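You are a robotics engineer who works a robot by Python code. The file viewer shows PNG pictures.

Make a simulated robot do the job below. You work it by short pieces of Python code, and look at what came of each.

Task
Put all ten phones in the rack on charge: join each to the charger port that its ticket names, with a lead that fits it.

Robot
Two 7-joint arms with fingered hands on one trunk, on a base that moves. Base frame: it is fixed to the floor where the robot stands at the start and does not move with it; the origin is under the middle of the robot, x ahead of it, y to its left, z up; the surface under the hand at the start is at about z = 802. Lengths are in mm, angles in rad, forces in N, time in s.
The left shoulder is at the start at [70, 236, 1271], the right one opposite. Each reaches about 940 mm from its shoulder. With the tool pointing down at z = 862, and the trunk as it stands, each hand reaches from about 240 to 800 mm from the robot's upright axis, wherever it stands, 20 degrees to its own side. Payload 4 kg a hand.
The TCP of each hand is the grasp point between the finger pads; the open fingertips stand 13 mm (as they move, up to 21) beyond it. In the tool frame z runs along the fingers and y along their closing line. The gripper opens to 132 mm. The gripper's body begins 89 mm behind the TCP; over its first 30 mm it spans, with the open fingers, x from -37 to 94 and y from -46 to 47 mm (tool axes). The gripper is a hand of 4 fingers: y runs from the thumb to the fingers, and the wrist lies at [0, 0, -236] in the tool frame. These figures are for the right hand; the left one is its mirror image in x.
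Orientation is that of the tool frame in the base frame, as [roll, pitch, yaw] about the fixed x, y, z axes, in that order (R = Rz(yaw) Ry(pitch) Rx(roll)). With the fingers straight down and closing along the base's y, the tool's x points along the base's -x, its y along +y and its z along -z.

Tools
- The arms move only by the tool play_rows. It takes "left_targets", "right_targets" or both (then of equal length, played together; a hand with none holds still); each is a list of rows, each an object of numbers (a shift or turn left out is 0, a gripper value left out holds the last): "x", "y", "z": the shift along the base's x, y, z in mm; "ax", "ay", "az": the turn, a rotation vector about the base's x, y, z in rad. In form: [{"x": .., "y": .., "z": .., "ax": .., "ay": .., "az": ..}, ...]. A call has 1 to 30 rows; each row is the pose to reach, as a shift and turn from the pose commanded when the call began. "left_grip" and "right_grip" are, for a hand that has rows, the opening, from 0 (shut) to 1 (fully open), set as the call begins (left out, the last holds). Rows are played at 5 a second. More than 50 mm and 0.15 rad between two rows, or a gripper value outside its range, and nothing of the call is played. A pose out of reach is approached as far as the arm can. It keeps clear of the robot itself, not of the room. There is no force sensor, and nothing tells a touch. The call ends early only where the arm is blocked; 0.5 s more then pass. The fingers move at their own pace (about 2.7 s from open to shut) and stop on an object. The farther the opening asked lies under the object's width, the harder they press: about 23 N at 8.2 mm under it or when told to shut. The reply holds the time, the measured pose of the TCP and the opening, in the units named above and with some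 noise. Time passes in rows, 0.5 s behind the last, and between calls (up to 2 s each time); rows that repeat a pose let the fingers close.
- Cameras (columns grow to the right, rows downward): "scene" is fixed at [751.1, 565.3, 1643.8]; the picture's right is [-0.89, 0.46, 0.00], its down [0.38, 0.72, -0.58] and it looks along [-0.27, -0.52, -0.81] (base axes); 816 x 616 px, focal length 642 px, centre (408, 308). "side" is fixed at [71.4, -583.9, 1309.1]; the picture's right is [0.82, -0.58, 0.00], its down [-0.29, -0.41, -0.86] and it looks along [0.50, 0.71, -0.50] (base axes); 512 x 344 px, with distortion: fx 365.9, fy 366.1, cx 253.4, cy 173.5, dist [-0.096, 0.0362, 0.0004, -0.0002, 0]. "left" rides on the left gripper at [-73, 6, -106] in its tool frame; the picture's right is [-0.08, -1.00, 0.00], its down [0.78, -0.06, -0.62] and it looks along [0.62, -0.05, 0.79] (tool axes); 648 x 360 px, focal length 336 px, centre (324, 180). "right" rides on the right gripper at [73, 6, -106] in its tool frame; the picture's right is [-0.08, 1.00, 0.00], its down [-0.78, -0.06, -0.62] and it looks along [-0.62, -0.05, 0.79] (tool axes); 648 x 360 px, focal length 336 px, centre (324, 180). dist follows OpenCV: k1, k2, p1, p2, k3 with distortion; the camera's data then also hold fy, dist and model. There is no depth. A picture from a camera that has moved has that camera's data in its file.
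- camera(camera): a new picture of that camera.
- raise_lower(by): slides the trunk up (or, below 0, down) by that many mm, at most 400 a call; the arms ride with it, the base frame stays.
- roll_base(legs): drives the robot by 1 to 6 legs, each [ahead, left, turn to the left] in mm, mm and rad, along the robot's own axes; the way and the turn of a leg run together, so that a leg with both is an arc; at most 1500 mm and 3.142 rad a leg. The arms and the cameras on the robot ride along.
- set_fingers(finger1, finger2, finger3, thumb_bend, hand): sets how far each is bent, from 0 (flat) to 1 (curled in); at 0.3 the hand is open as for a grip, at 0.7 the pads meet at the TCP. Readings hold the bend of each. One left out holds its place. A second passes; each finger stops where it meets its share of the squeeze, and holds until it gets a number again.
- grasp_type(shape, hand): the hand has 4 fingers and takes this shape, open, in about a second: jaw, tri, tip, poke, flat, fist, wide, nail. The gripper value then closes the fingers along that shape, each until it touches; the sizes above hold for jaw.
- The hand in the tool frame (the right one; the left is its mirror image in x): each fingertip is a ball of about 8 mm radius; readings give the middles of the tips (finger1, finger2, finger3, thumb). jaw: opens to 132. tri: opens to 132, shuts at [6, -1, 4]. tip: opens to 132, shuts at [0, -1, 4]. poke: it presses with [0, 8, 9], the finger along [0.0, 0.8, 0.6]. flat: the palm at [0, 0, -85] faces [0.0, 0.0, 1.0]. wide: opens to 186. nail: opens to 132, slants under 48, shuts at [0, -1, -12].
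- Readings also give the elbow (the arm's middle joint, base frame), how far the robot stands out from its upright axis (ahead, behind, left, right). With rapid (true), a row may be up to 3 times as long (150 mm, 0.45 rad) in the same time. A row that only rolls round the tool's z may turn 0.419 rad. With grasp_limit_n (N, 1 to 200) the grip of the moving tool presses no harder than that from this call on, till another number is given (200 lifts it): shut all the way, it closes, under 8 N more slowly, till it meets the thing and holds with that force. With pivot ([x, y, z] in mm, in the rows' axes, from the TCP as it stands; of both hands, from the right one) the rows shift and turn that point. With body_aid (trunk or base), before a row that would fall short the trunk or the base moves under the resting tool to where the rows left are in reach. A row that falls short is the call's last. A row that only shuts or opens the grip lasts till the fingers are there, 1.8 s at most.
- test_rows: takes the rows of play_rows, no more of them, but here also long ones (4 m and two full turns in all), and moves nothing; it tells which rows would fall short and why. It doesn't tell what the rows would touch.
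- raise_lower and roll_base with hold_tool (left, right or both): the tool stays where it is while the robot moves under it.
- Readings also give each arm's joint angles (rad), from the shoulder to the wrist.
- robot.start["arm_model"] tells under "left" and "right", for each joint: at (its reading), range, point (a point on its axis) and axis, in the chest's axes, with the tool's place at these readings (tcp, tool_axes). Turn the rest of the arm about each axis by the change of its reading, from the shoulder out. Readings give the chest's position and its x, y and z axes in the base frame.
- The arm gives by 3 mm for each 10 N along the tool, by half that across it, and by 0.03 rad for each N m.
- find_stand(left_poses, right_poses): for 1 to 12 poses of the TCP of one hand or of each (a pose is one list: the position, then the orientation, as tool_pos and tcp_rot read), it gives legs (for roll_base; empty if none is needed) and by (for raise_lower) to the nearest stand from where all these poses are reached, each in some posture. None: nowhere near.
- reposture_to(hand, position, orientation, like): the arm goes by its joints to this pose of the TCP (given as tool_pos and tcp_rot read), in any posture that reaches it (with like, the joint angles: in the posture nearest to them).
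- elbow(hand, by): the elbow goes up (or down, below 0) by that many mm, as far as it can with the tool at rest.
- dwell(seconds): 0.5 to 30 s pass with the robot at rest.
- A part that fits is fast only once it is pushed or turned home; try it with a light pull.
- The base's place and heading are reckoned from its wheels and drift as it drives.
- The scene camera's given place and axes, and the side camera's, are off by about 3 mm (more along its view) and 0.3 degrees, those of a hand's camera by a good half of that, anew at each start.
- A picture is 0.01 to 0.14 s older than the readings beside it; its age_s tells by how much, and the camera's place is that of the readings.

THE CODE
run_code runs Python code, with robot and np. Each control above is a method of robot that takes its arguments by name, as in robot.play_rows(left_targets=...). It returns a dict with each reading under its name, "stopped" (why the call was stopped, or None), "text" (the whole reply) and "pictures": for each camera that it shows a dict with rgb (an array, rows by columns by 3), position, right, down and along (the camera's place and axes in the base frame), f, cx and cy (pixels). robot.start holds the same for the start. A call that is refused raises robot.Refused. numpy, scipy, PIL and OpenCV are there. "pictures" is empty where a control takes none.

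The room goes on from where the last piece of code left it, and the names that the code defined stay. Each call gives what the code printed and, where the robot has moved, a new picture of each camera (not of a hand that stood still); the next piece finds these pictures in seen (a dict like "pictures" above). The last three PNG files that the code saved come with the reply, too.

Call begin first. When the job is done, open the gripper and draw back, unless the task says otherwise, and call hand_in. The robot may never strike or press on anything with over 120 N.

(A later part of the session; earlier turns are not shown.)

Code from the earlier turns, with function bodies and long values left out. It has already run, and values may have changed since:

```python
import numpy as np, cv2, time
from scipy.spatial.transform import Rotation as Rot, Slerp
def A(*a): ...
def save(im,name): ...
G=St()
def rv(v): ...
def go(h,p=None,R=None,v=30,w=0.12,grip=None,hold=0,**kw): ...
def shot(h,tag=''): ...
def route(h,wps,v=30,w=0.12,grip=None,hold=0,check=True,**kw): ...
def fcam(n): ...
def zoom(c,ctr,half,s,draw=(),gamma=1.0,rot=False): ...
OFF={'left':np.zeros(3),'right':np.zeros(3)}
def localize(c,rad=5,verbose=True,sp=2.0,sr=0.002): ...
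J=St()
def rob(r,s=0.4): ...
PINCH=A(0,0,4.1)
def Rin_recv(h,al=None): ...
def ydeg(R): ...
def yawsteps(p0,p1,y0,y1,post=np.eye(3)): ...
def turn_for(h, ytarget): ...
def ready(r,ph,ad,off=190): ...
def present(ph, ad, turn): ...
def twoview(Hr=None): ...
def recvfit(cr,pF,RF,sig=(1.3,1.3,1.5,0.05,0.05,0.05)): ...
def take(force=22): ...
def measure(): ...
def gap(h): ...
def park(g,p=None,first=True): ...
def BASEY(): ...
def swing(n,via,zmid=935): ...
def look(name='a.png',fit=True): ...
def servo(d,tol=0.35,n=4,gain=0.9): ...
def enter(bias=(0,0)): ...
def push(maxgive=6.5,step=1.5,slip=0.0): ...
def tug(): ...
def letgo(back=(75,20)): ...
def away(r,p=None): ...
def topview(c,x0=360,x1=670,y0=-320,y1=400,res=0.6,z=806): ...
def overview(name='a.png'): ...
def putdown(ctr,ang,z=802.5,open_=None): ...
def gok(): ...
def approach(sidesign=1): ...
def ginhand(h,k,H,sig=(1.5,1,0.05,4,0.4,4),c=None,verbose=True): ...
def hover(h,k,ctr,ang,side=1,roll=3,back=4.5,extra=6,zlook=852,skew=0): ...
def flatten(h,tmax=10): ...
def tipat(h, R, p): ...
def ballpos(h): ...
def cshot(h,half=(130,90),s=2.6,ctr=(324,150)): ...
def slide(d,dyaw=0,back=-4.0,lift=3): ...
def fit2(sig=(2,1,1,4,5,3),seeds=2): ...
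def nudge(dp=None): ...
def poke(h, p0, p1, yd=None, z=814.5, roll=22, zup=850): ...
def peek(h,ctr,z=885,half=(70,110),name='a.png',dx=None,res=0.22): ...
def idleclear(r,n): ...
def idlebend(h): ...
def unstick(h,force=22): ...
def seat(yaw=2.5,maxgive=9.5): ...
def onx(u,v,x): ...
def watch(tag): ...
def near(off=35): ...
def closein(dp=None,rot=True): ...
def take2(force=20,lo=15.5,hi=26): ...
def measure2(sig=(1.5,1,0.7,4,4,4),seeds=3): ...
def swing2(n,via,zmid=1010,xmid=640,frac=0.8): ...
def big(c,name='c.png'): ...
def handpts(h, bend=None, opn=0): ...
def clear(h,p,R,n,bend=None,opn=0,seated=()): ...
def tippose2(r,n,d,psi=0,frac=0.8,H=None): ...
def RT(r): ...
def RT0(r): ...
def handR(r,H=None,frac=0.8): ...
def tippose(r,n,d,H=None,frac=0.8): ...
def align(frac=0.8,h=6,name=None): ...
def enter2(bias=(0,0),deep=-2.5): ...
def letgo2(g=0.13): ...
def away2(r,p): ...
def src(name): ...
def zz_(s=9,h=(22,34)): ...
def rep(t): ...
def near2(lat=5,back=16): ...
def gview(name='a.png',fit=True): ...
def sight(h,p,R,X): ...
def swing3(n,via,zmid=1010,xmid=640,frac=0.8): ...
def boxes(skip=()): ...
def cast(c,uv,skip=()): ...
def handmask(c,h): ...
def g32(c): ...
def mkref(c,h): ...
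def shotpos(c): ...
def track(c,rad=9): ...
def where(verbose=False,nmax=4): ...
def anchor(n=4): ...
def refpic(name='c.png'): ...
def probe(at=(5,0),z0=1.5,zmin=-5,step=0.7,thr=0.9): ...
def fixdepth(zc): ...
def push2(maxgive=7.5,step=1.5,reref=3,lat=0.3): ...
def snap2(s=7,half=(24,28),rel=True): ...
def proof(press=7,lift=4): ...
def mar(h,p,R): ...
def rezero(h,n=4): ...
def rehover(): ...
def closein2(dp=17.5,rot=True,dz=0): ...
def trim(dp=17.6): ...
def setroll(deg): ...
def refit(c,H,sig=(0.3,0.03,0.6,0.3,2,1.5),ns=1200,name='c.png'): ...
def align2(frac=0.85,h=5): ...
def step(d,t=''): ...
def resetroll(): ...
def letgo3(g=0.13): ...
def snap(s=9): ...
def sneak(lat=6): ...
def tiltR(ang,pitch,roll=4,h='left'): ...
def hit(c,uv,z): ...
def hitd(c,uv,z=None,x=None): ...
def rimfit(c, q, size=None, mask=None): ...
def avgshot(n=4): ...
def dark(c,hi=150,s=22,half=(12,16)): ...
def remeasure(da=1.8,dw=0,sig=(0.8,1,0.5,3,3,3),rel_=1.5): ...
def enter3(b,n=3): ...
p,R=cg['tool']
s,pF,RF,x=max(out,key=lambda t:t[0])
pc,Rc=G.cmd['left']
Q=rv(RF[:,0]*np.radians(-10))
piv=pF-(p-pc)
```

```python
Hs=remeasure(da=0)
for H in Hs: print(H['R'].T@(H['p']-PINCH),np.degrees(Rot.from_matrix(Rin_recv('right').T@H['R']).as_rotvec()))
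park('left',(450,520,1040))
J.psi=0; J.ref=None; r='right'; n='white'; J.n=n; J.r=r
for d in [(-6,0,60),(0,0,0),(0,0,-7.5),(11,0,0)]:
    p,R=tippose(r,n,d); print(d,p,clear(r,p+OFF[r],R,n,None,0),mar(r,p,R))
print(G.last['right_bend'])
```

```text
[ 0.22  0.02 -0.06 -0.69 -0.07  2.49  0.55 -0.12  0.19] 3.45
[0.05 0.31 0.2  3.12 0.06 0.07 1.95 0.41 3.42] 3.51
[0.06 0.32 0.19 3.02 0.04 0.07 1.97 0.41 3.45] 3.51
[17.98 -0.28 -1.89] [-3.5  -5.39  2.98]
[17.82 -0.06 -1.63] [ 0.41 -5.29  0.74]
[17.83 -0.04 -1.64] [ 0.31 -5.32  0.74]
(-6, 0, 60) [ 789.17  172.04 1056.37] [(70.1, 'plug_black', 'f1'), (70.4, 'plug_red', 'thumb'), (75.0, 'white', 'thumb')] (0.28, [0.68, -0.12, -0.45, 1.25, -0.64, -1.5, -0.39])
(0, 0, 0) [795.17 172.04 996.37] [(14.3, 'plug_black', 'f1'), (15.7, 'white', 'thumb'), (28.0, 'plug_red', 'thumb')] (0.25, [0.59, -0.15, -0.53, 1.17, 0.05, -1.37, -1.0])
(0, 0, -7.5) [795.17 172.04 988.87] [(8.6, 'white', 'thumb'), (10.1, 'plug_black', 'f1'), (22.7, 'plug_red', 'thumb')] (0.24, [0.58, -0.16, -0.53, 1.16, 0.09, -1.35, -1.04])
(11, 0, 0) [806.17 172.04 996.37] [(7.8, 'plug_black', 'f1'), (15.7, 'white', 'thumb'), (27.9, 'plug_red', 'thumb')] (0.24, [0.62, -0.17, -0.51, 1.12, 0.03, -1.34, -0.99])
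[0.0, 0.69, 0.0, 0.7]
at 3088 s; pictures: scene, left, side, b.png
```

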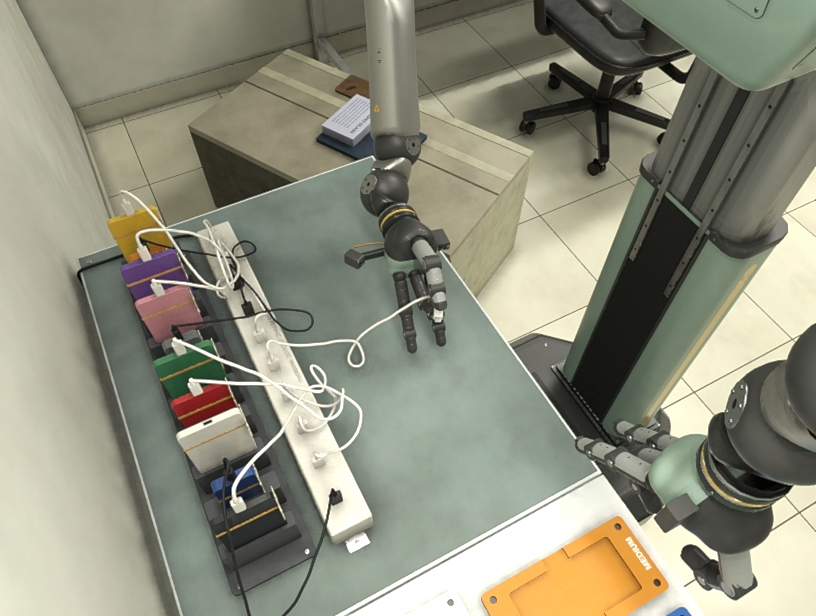

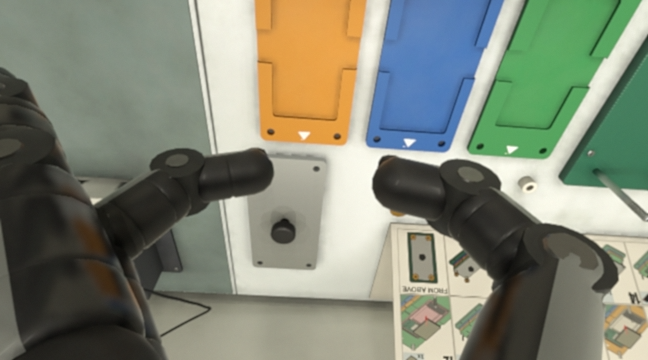

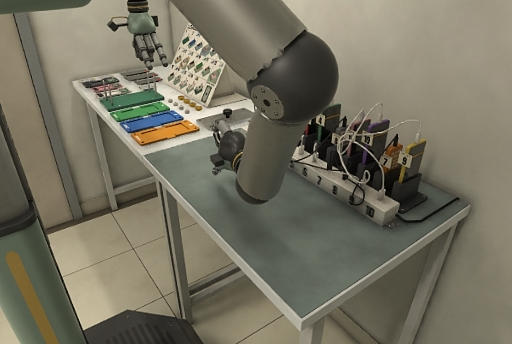

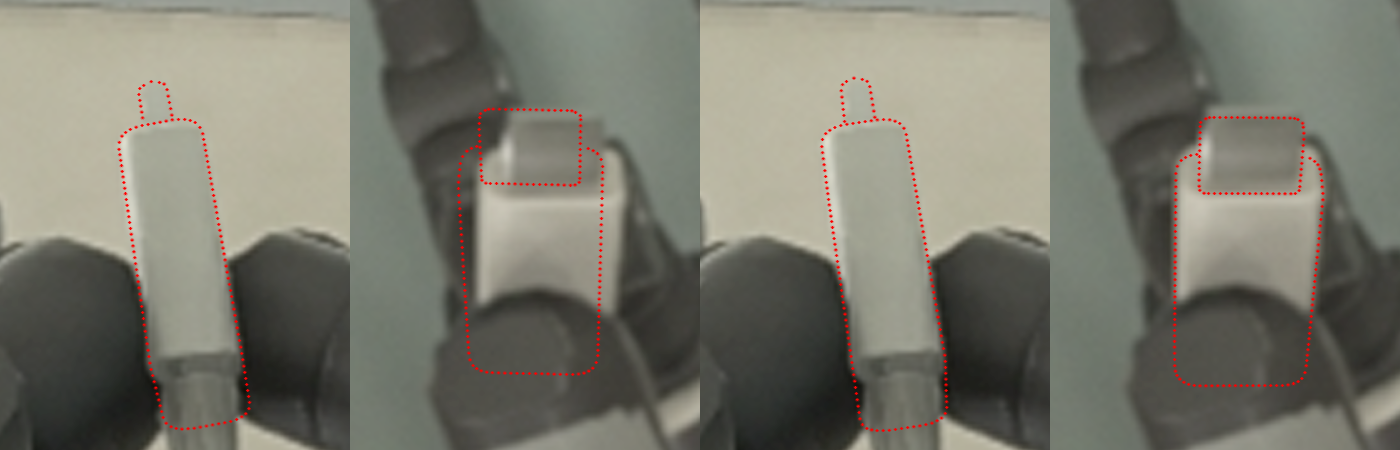

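```python
J.H=Hs[1]; setroll(0)
swing3(n,[(-8,0,60)],zmid=1045,xmid=620)
c=localize(shot(r),rad=9); big(c); save(zoom(fcam('scene'),(290,420),(130,100),4.5),'b.png')
```

```text
loc white:0.0 d [ 0.21  5.66 -1.22] [-0.01  0.02 -0.01]
at 3104 s; pictures: scene, right, side, c.png, b.png
```

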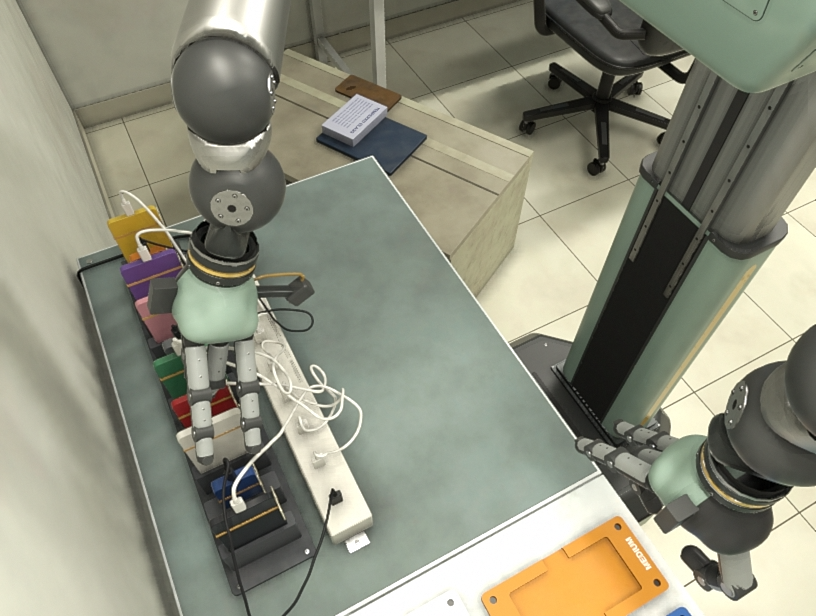

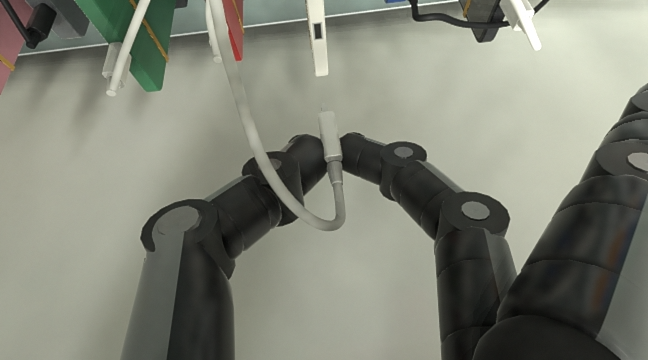

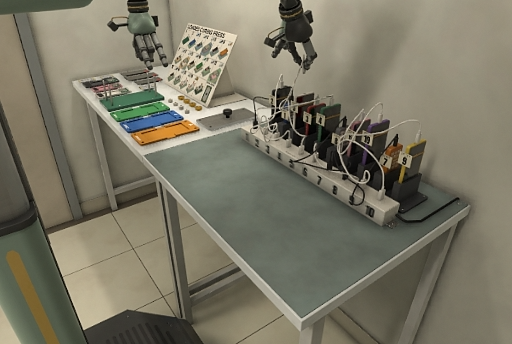

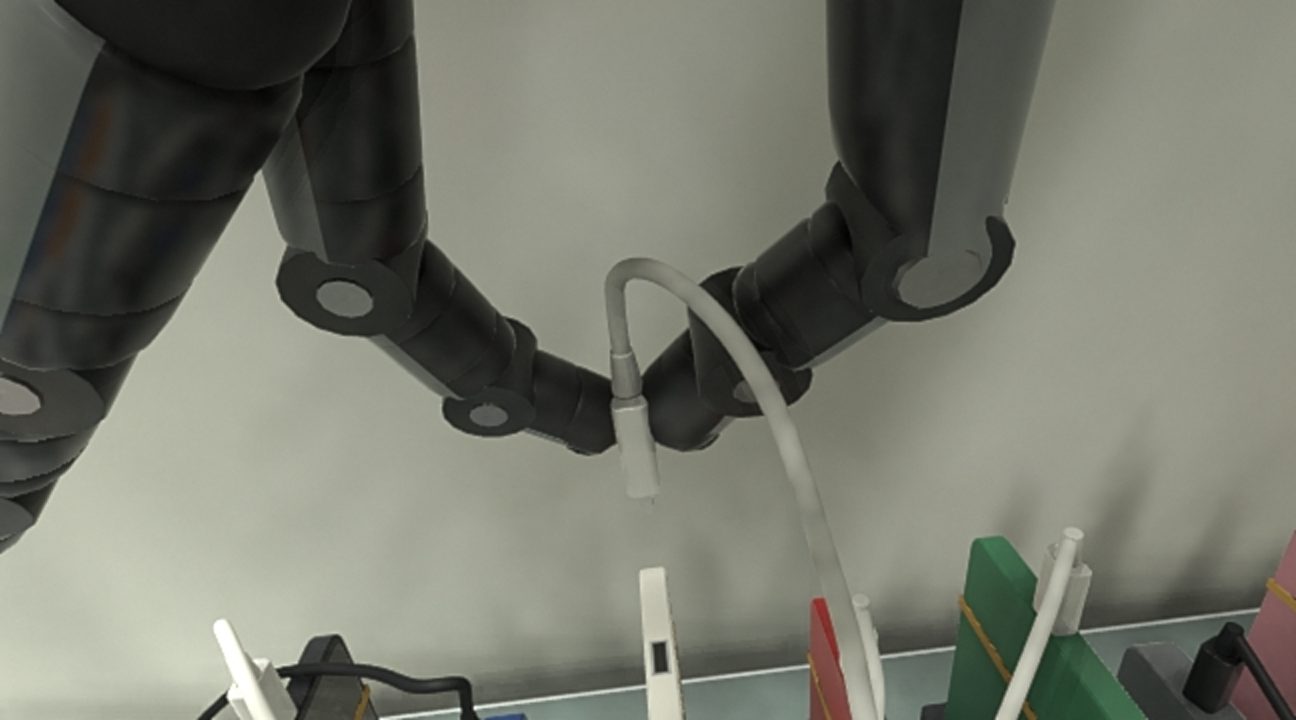

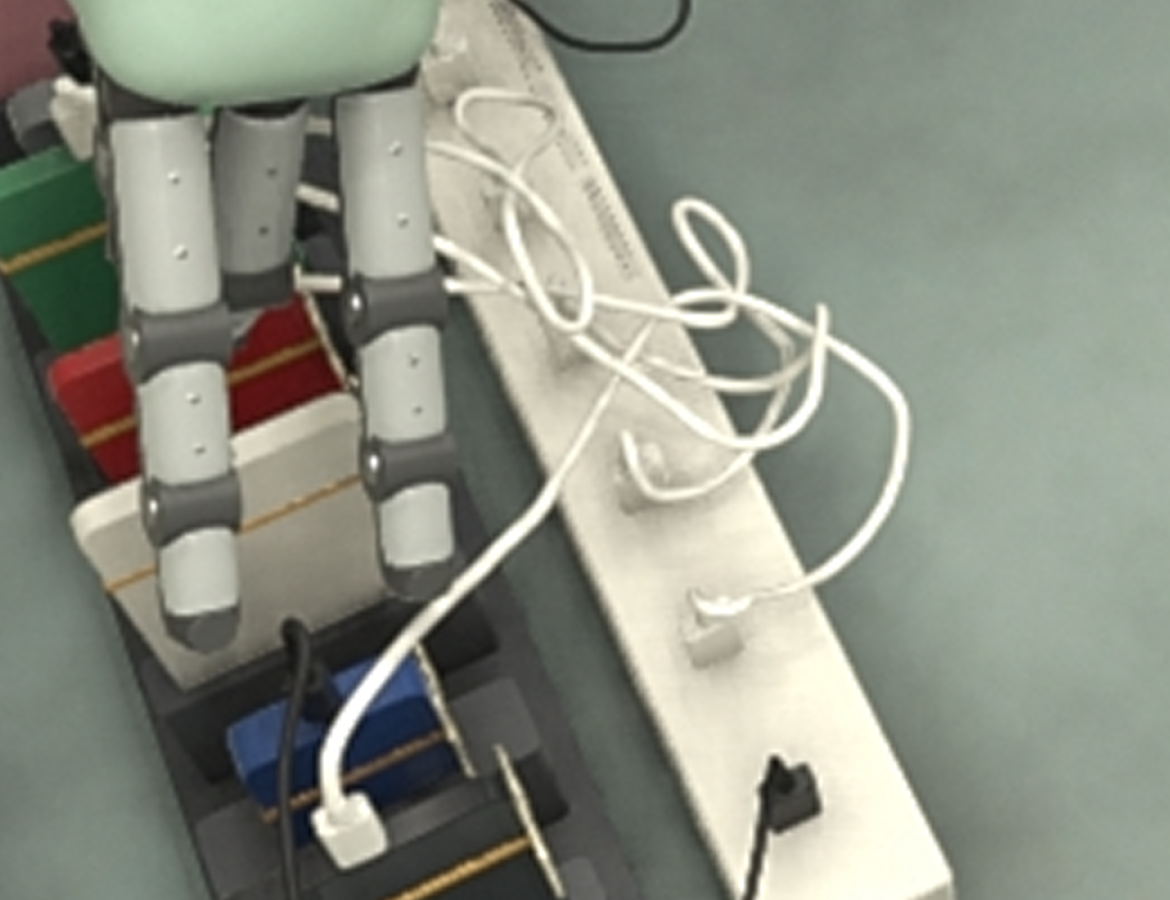

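```python
OFF['right']=A(0.4,5.7,-0.9)
go(r,*tippose(r,n,(-2,0,25)),v=7); go(r,hold=1); look('c.png')
print(J.Hn['R'].T@(J.Hn['p']-PINCH),np.degrees(Rot.from_matrix(Rin_recv('right').T@J.Hn['R']).as_rotvec()))
big(J.c,'b.png')
```

```text
loc white:0.0 d [1.42 6.09 0.11] [ 0.   -0.01  0.  ]
fit [-0.    0.   -0.47 -0.74 -1.35  1.59] 4.34
tip-socket [-2.18  0.01 25.5 ] tilt [-2.48 -1.76  0.96]
[17.77 -0.04 -2.1 ] [-0.8  -6.65  2.3 ]
at 3106 s; pictures: scene, right, side, c.png, b.png
```

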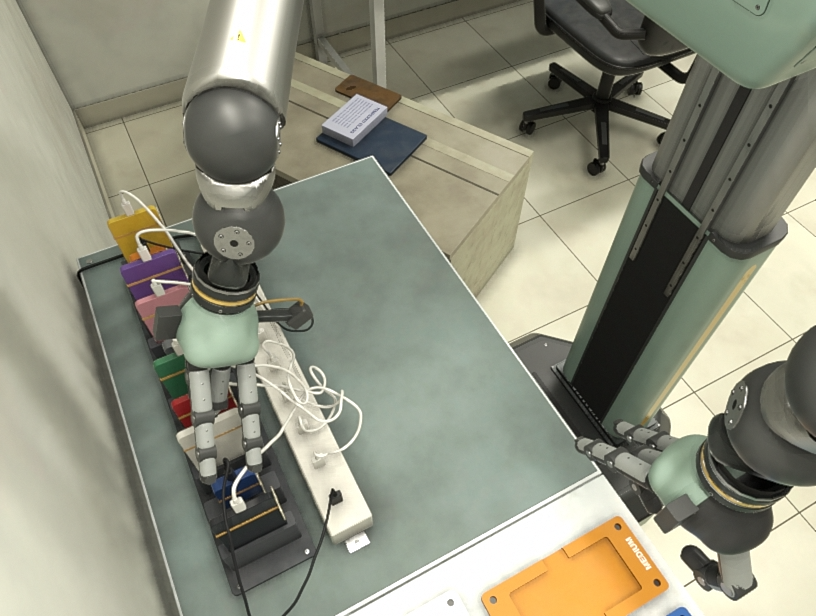

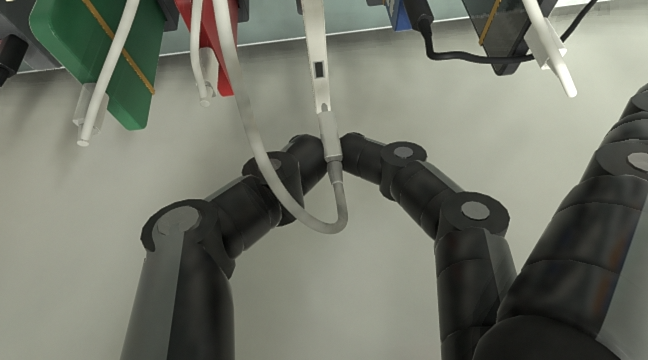

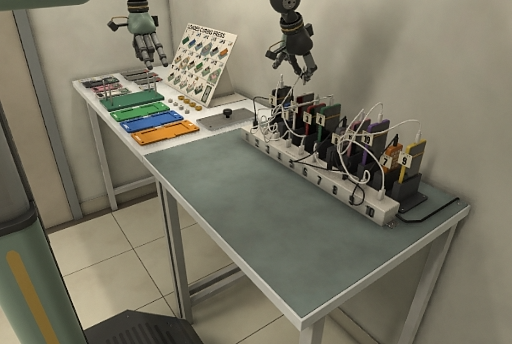

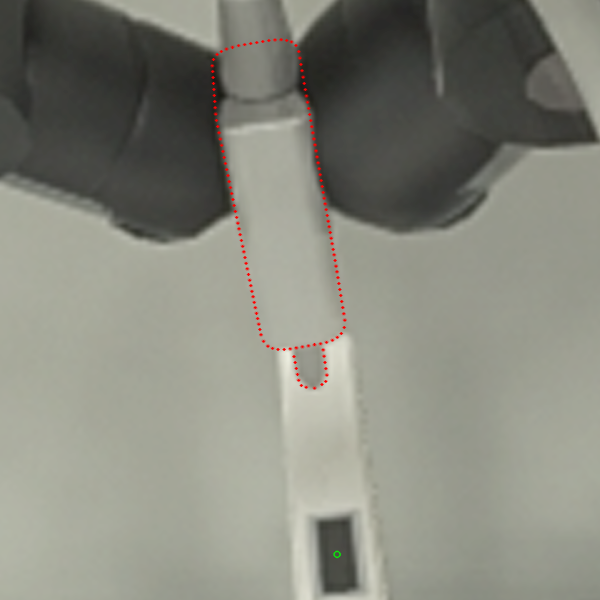

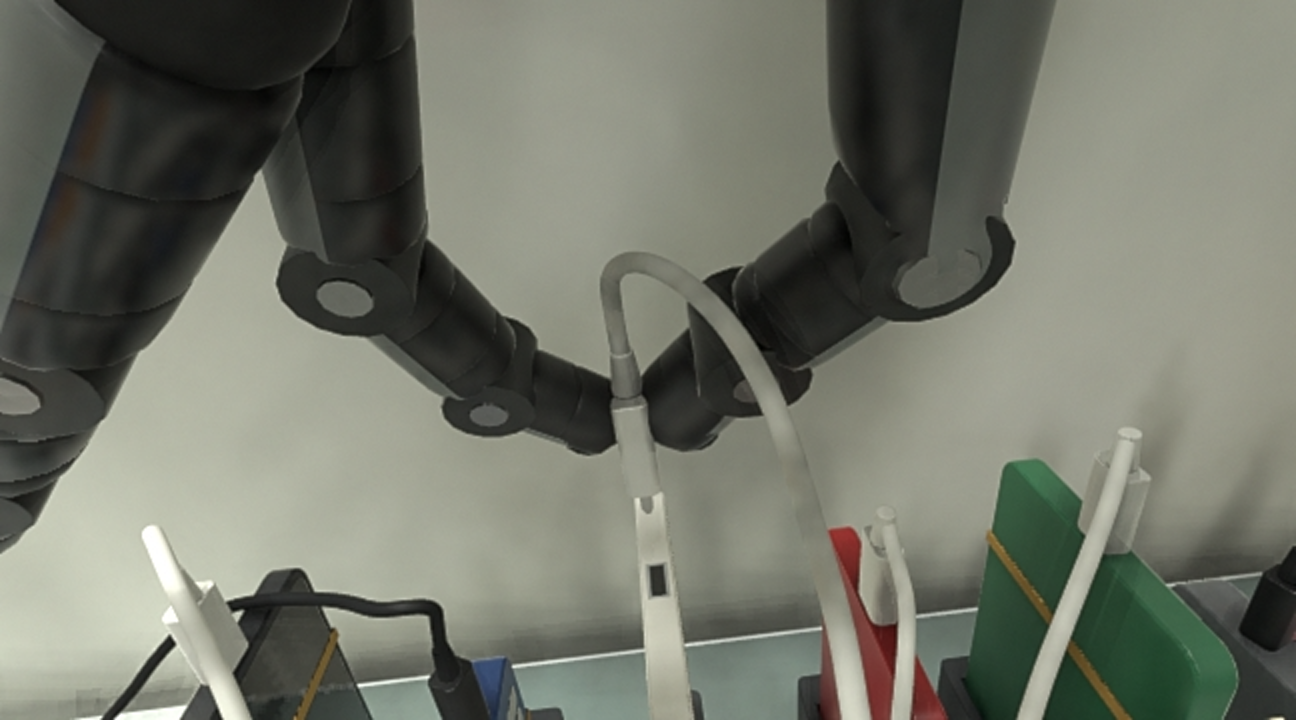

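```python
J.H=J.Hn; setroll(0)
where(nmax=1); servo(A(0,0,13),tol=0.6,n=2); align2(h=9)
servo(A(10,0,5),tol=0.6,n=2); anchor(1)
zc=probe(at=(10.5,0),z0=3.5); print(zc, G.last['right_bend'])
```

```text
at [-0.27 -0.07 13.65] lag [-1.23  5.43 -0.62] n 1
aligned [ 2.44 -0.44  7.97] [-0.81 -0.3  -0.21] 1
at [10.06  0.13  4.86] lag [-1.55  5.05  0.52] n 1
loc white:0.0 d [ 0.76  5.9  -0.53] [ 0. -0.  0.]
anchor sd [0. 0. 0.] features 37
[10.06  0.14  4.87] 33
at [10.17  0.07  5.  ] lag [-1.83  5.1   0.66] n 33
at [10.13 -0.48  3.82] lag [-1.67  5.09  1.03] n 25
[ 9.78 -0.57  2.61] give [ 0.13 -0.19  0.72] 20
[10.69 -0.23  1.54] give [1.03 0.1  0.34] 23
[10.35 -0.3   0.46] give [ 0.72  0.04 -0.04] 20
[10.7   0.41 -0.76] give [ 1.13  0.76 -0.55] 20
[10.51  0.5  -0.66] give [0.92 0.84 0.25] 20
[11.    0.05 -1.31] give [1.33 0.39 0.29] 16
[10.62  0.09 -1.38] give [0.98 0.46 0.93] 16
-1.3795656248914838 [0.0, 0.69, 0.0, 0.7]
at 3122 s; pictures: scene, right, side, b.png
```

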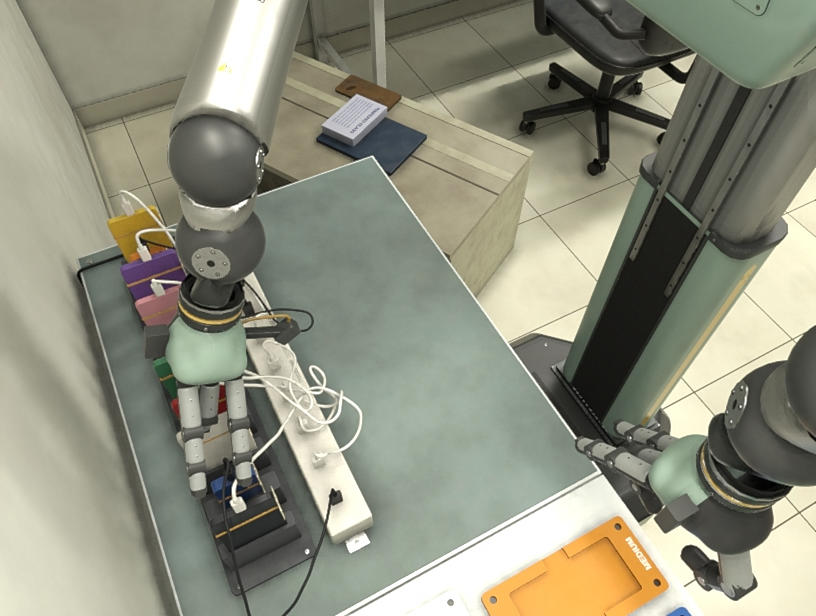

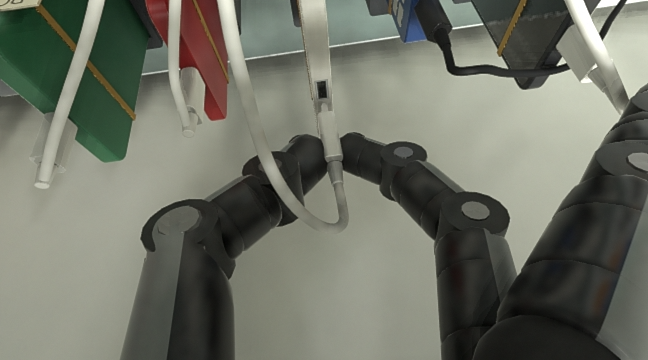

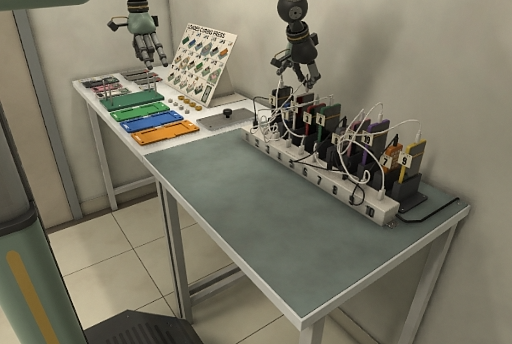

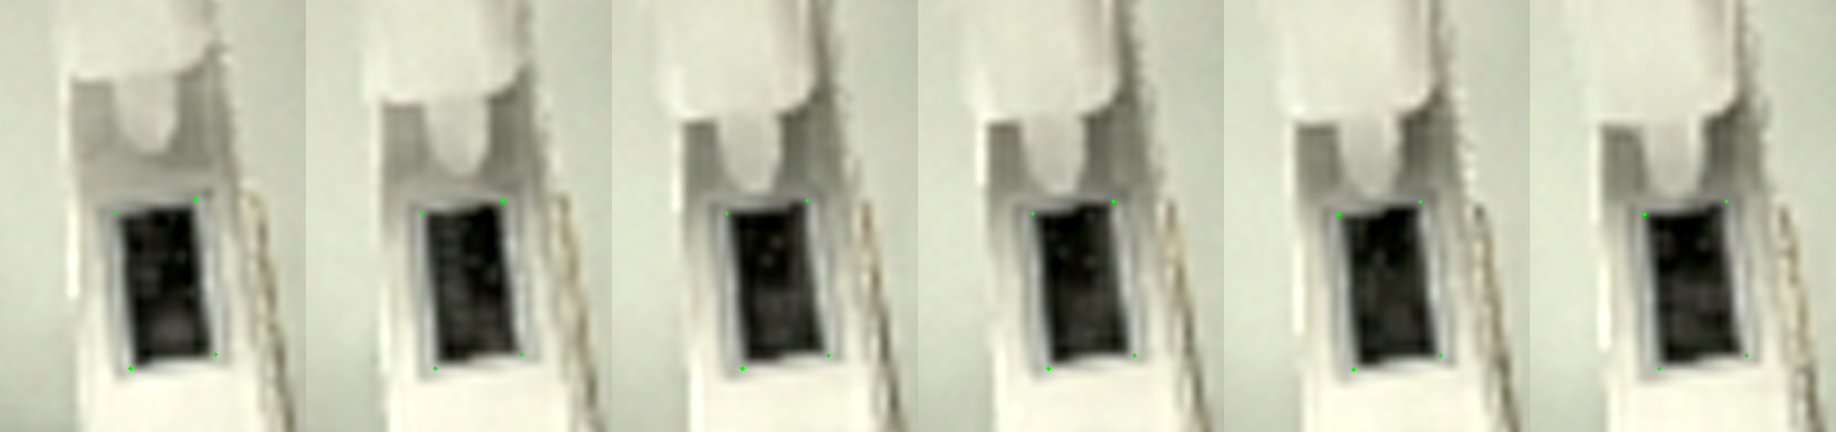

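```python
anchor(1); zc=probe(at=(12,0),z0=1.0,thr=2.0); print(zc)
```

```text
loc white:0.0 d [ 0.13  6.76 -1.14] [0.01 0.   0.01]
anchor sd [0. 0. 0.] features 41
[10.64  0.02  0.75] 34
at [12.06 -0.32  1.14] lag [-0.86  5.32 -0.39] n 19
at [12.06 -0.32  1.14] lag [-0.86  5.32 -0.39] n 19
[11.89 -0.42  0.97] give [ 0.04 -0.08  0.73] 20
[12.87  0.03 -0.13] give [1.   0.36 0.34] 18
[12.07 -0.16 -0.27] give [0.22 0.15 0.89] 28
[11.66 -0.36 -1.37] give [-0.21 -0.05  0.49] 28
[11.46 -0.53 -1.91] give [-0.43 -0.25  0.65] 23
[11.61 -0.42 -2.01] give [-0.29 -0.15  1.24] 23
[11.95 -0.64 -2.16] give [ 0.03 -0.37  1.8 ] 25
[11.78 -0.44 -2.19] give [-0.13 -0.18  2.47] 25
-2.189781464316411
at 3132 s; pictures: scene, side, b.png
```

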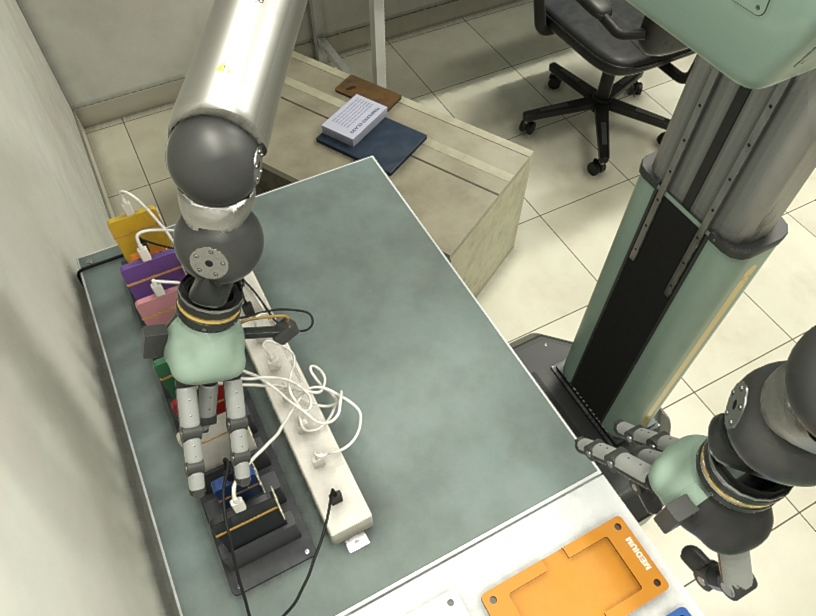

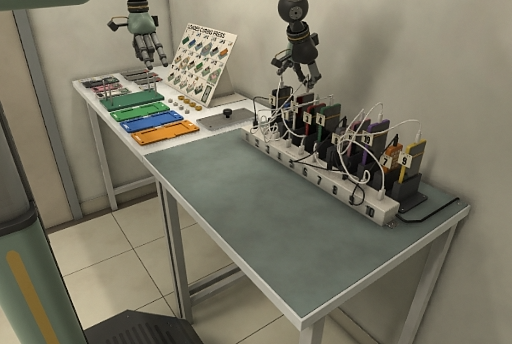

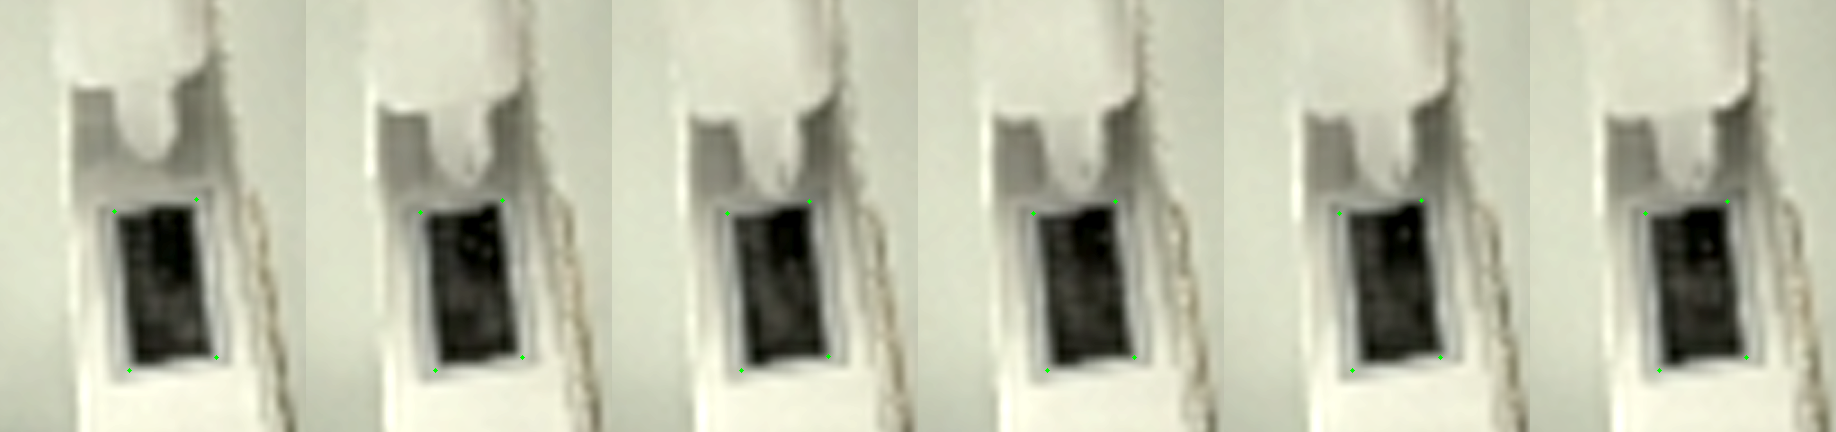

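```python
fixdepth(-1.95); mkref(J.c,r)
servo(A(5,0,3.5),tol=0.6,n=1); mkref(J.c,r)
servo(A(0,0,2.5),tol=0.35,n=3); mkref(J.c,r); where(); print(J.e,J.rr); save(dark(J.c,hi=230),'a.png')
```

```text
shifted [-2.24 -0.08  1.95] now [ 9.64 -0.79  2.55]
at [5.79 0.42 3.22] lag [-0.71  5.44 -0.48] n 20
at [0.01 0.38 2.71] lag [-1.37  5.31  0.17] n 11
[0.01 0.38 2.71] [-0.94 -0.17 -0.21]
at 3136 s; pictures: scene, right, side, a.png
```

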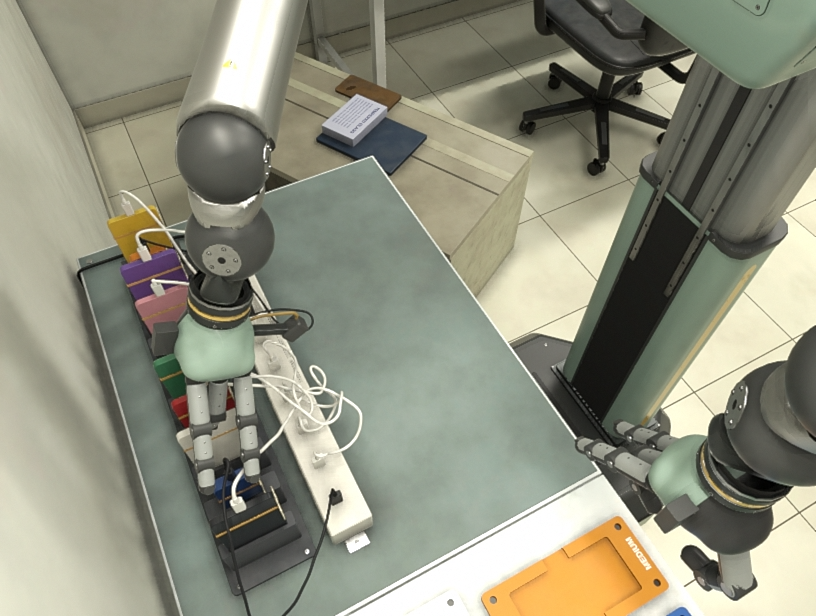

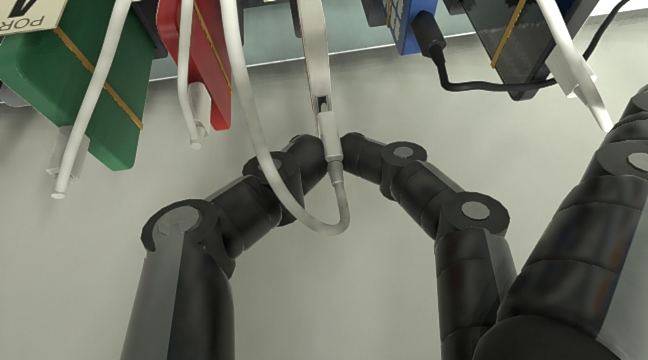

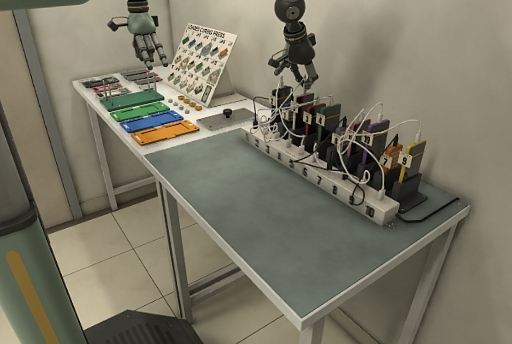

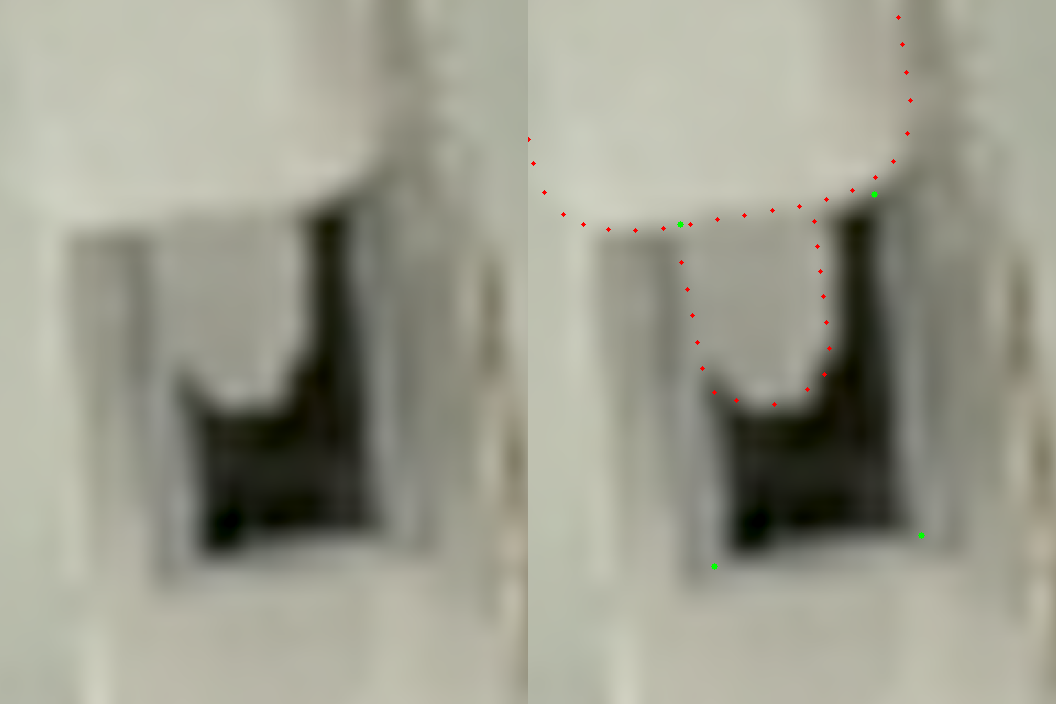

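```python
enter3((0.1,0.15))
```

```text
at [ 0.31 -0.14  1.04] lag [-0.45  5.43  0.19] n 28
 [-0.14 -0.42  0.41] give [-0.35 -0.42  0.47] 24
 [ 0.32 -0.21 -0.31] give [-0.   -0.51  0.85] 25
 [ 0.04 -0.39 -0.91] give [-0.2  -0.86  1.35] 22
at 3142 s; pictures: scene, right, side, a.png, b.png
```

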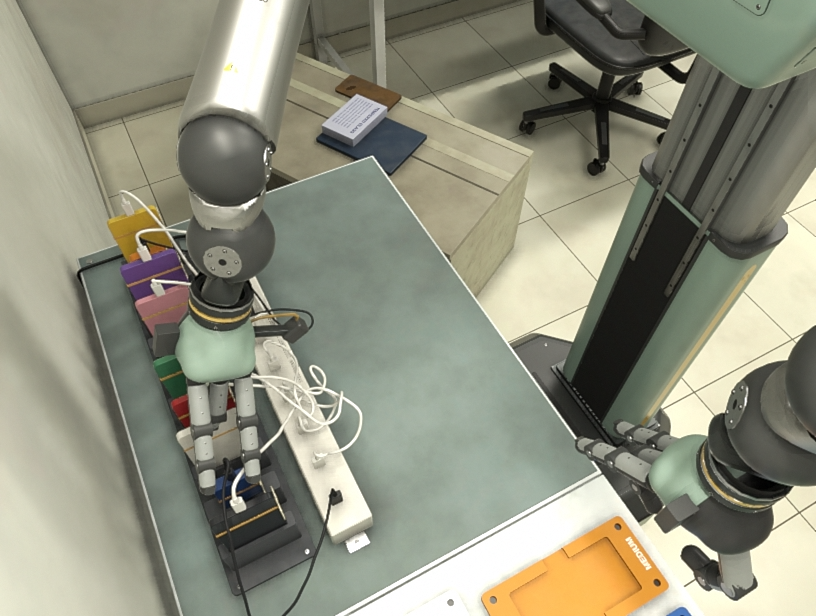

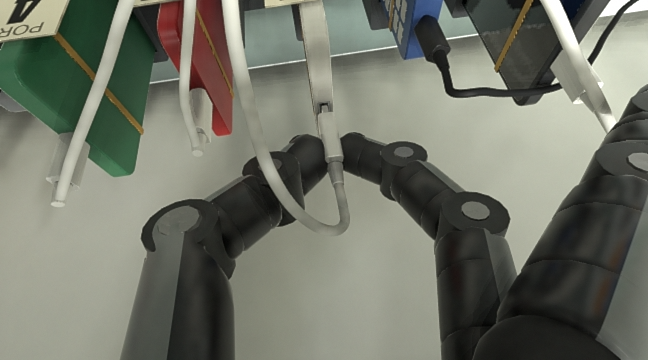

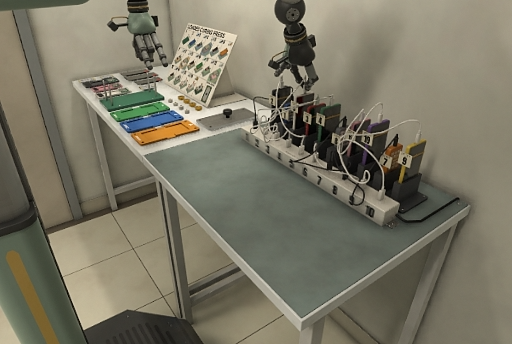

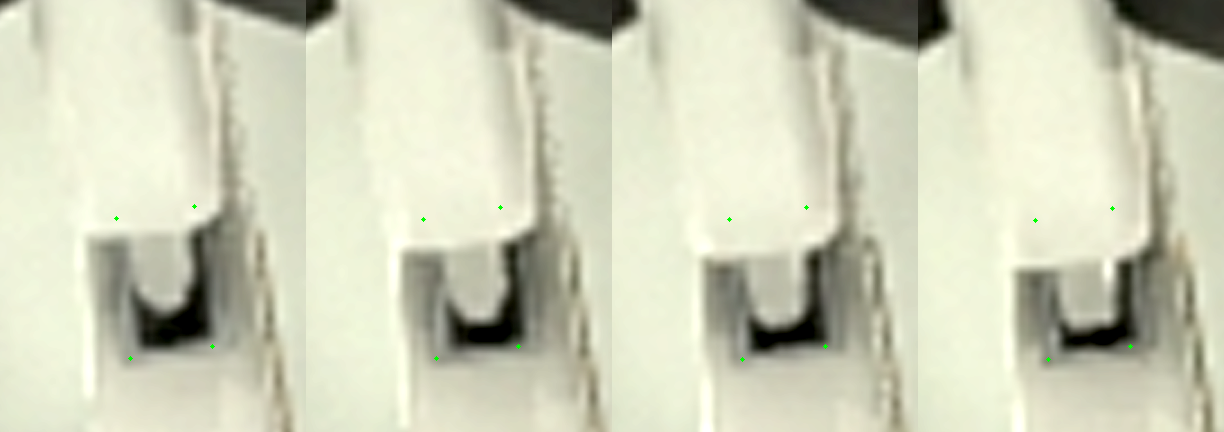

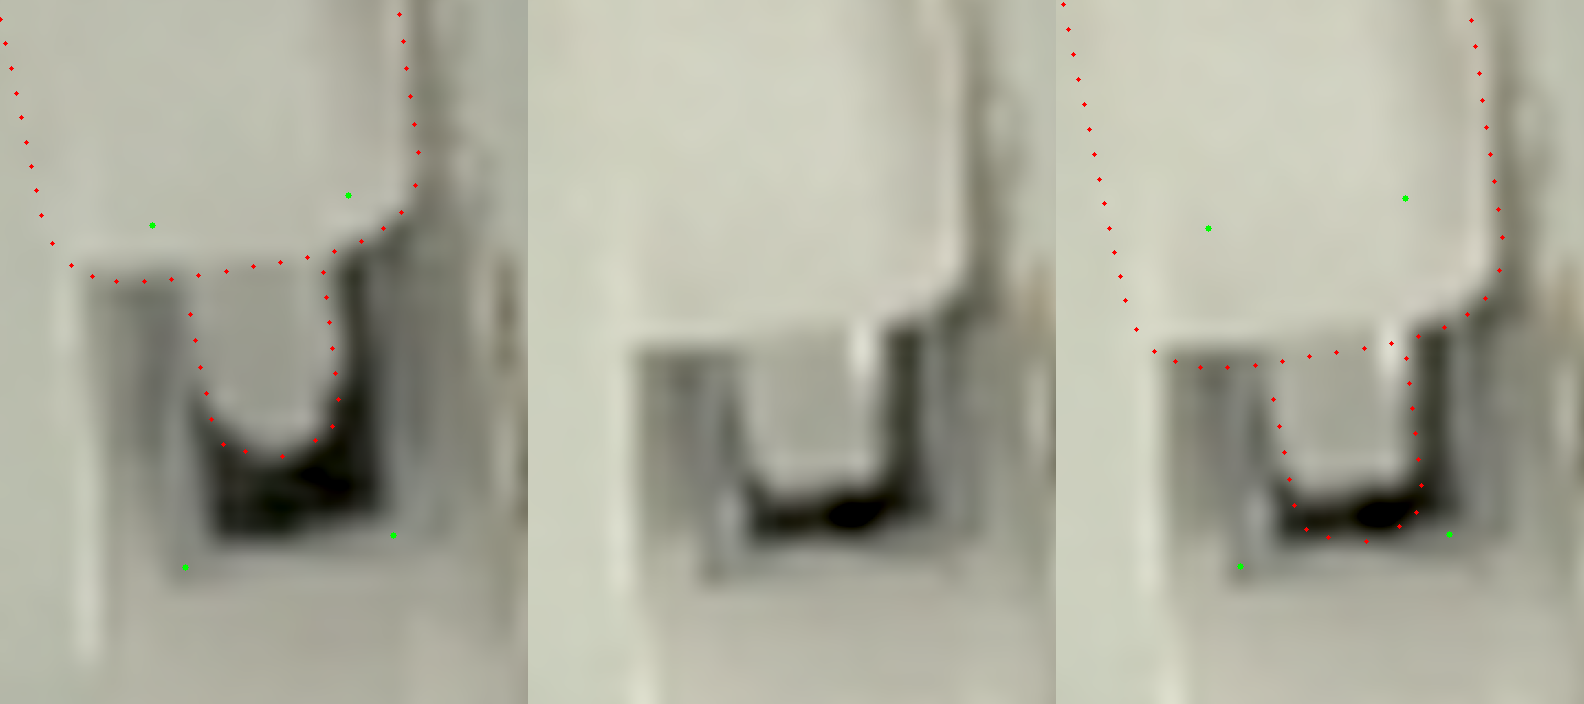

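```python
mkref(J.c,r); ok=push2(lat=0,step=1.3,maxgive=7.5); print(ok)
```

```text
push [ 0.62  0.07 -1.56] give 2.0 30
push [ 0.37  0.19 -1.69] give 3.2 28
push [ 0.45  0.27 -2.62] give 3.5 29
push [ 0.82  0.4  -3.2 ] give 4.3 27
push [ 0.93  1.05 -4.14] give 4.6 19
push [ 0.82  0.52 -6.33] give 3.7 20
push [ 0.5   1.28 -7.15] give 4.2 16
push [ 0.35  1.57 -7.44] give 5.2 14
relaxed [-0.41  0.61 -6.65] give [-0.65  0.16  0.79]
True
at 3150 s; pictures: scene, right, side, b.png
```

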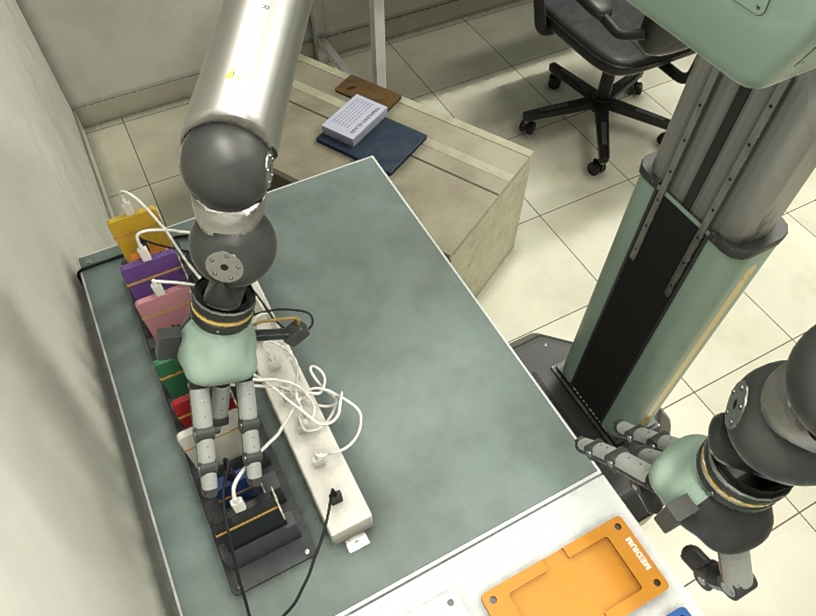

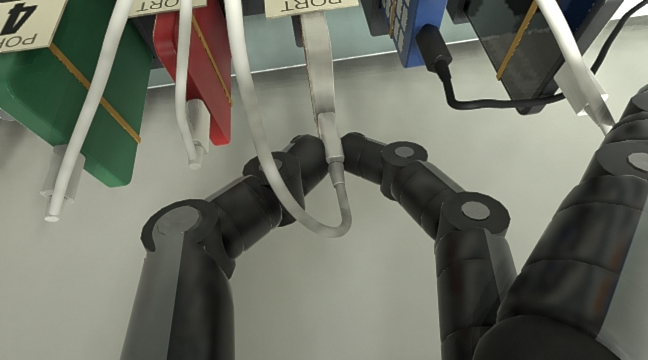

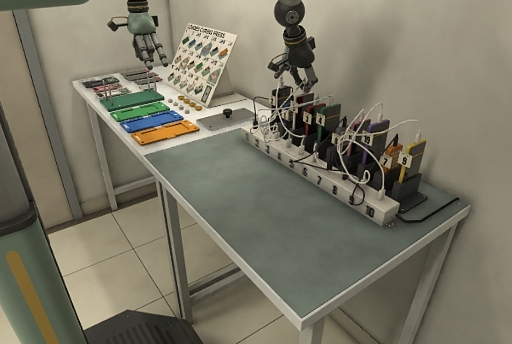

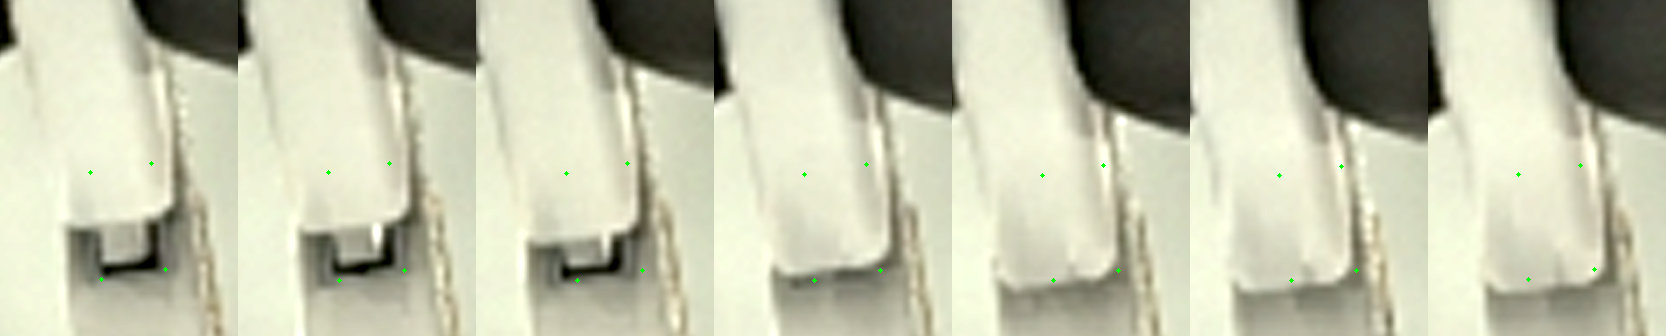

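```python
mkref(J.c,r); proof(6.5,4)
```

```text
now [-0.41  0.6  -6.65] give [-0.65  0.16  0.8 ] 37
press [ 0.42  0.68 -7.5 ] give [0.1  0.17 6.44] 32
back [-0.42  0.54 -6.62] give [-0.68  0.08  0.82] 37
up [-0.24 -0.69 -4.74] give [-0.45 -1.16 -1.3 ] 25
rest [-0.43  0.99 -6.38] give [-0.67  0.54  1.07] 34
at 3157 s; pictures: scene, side, a.png
```

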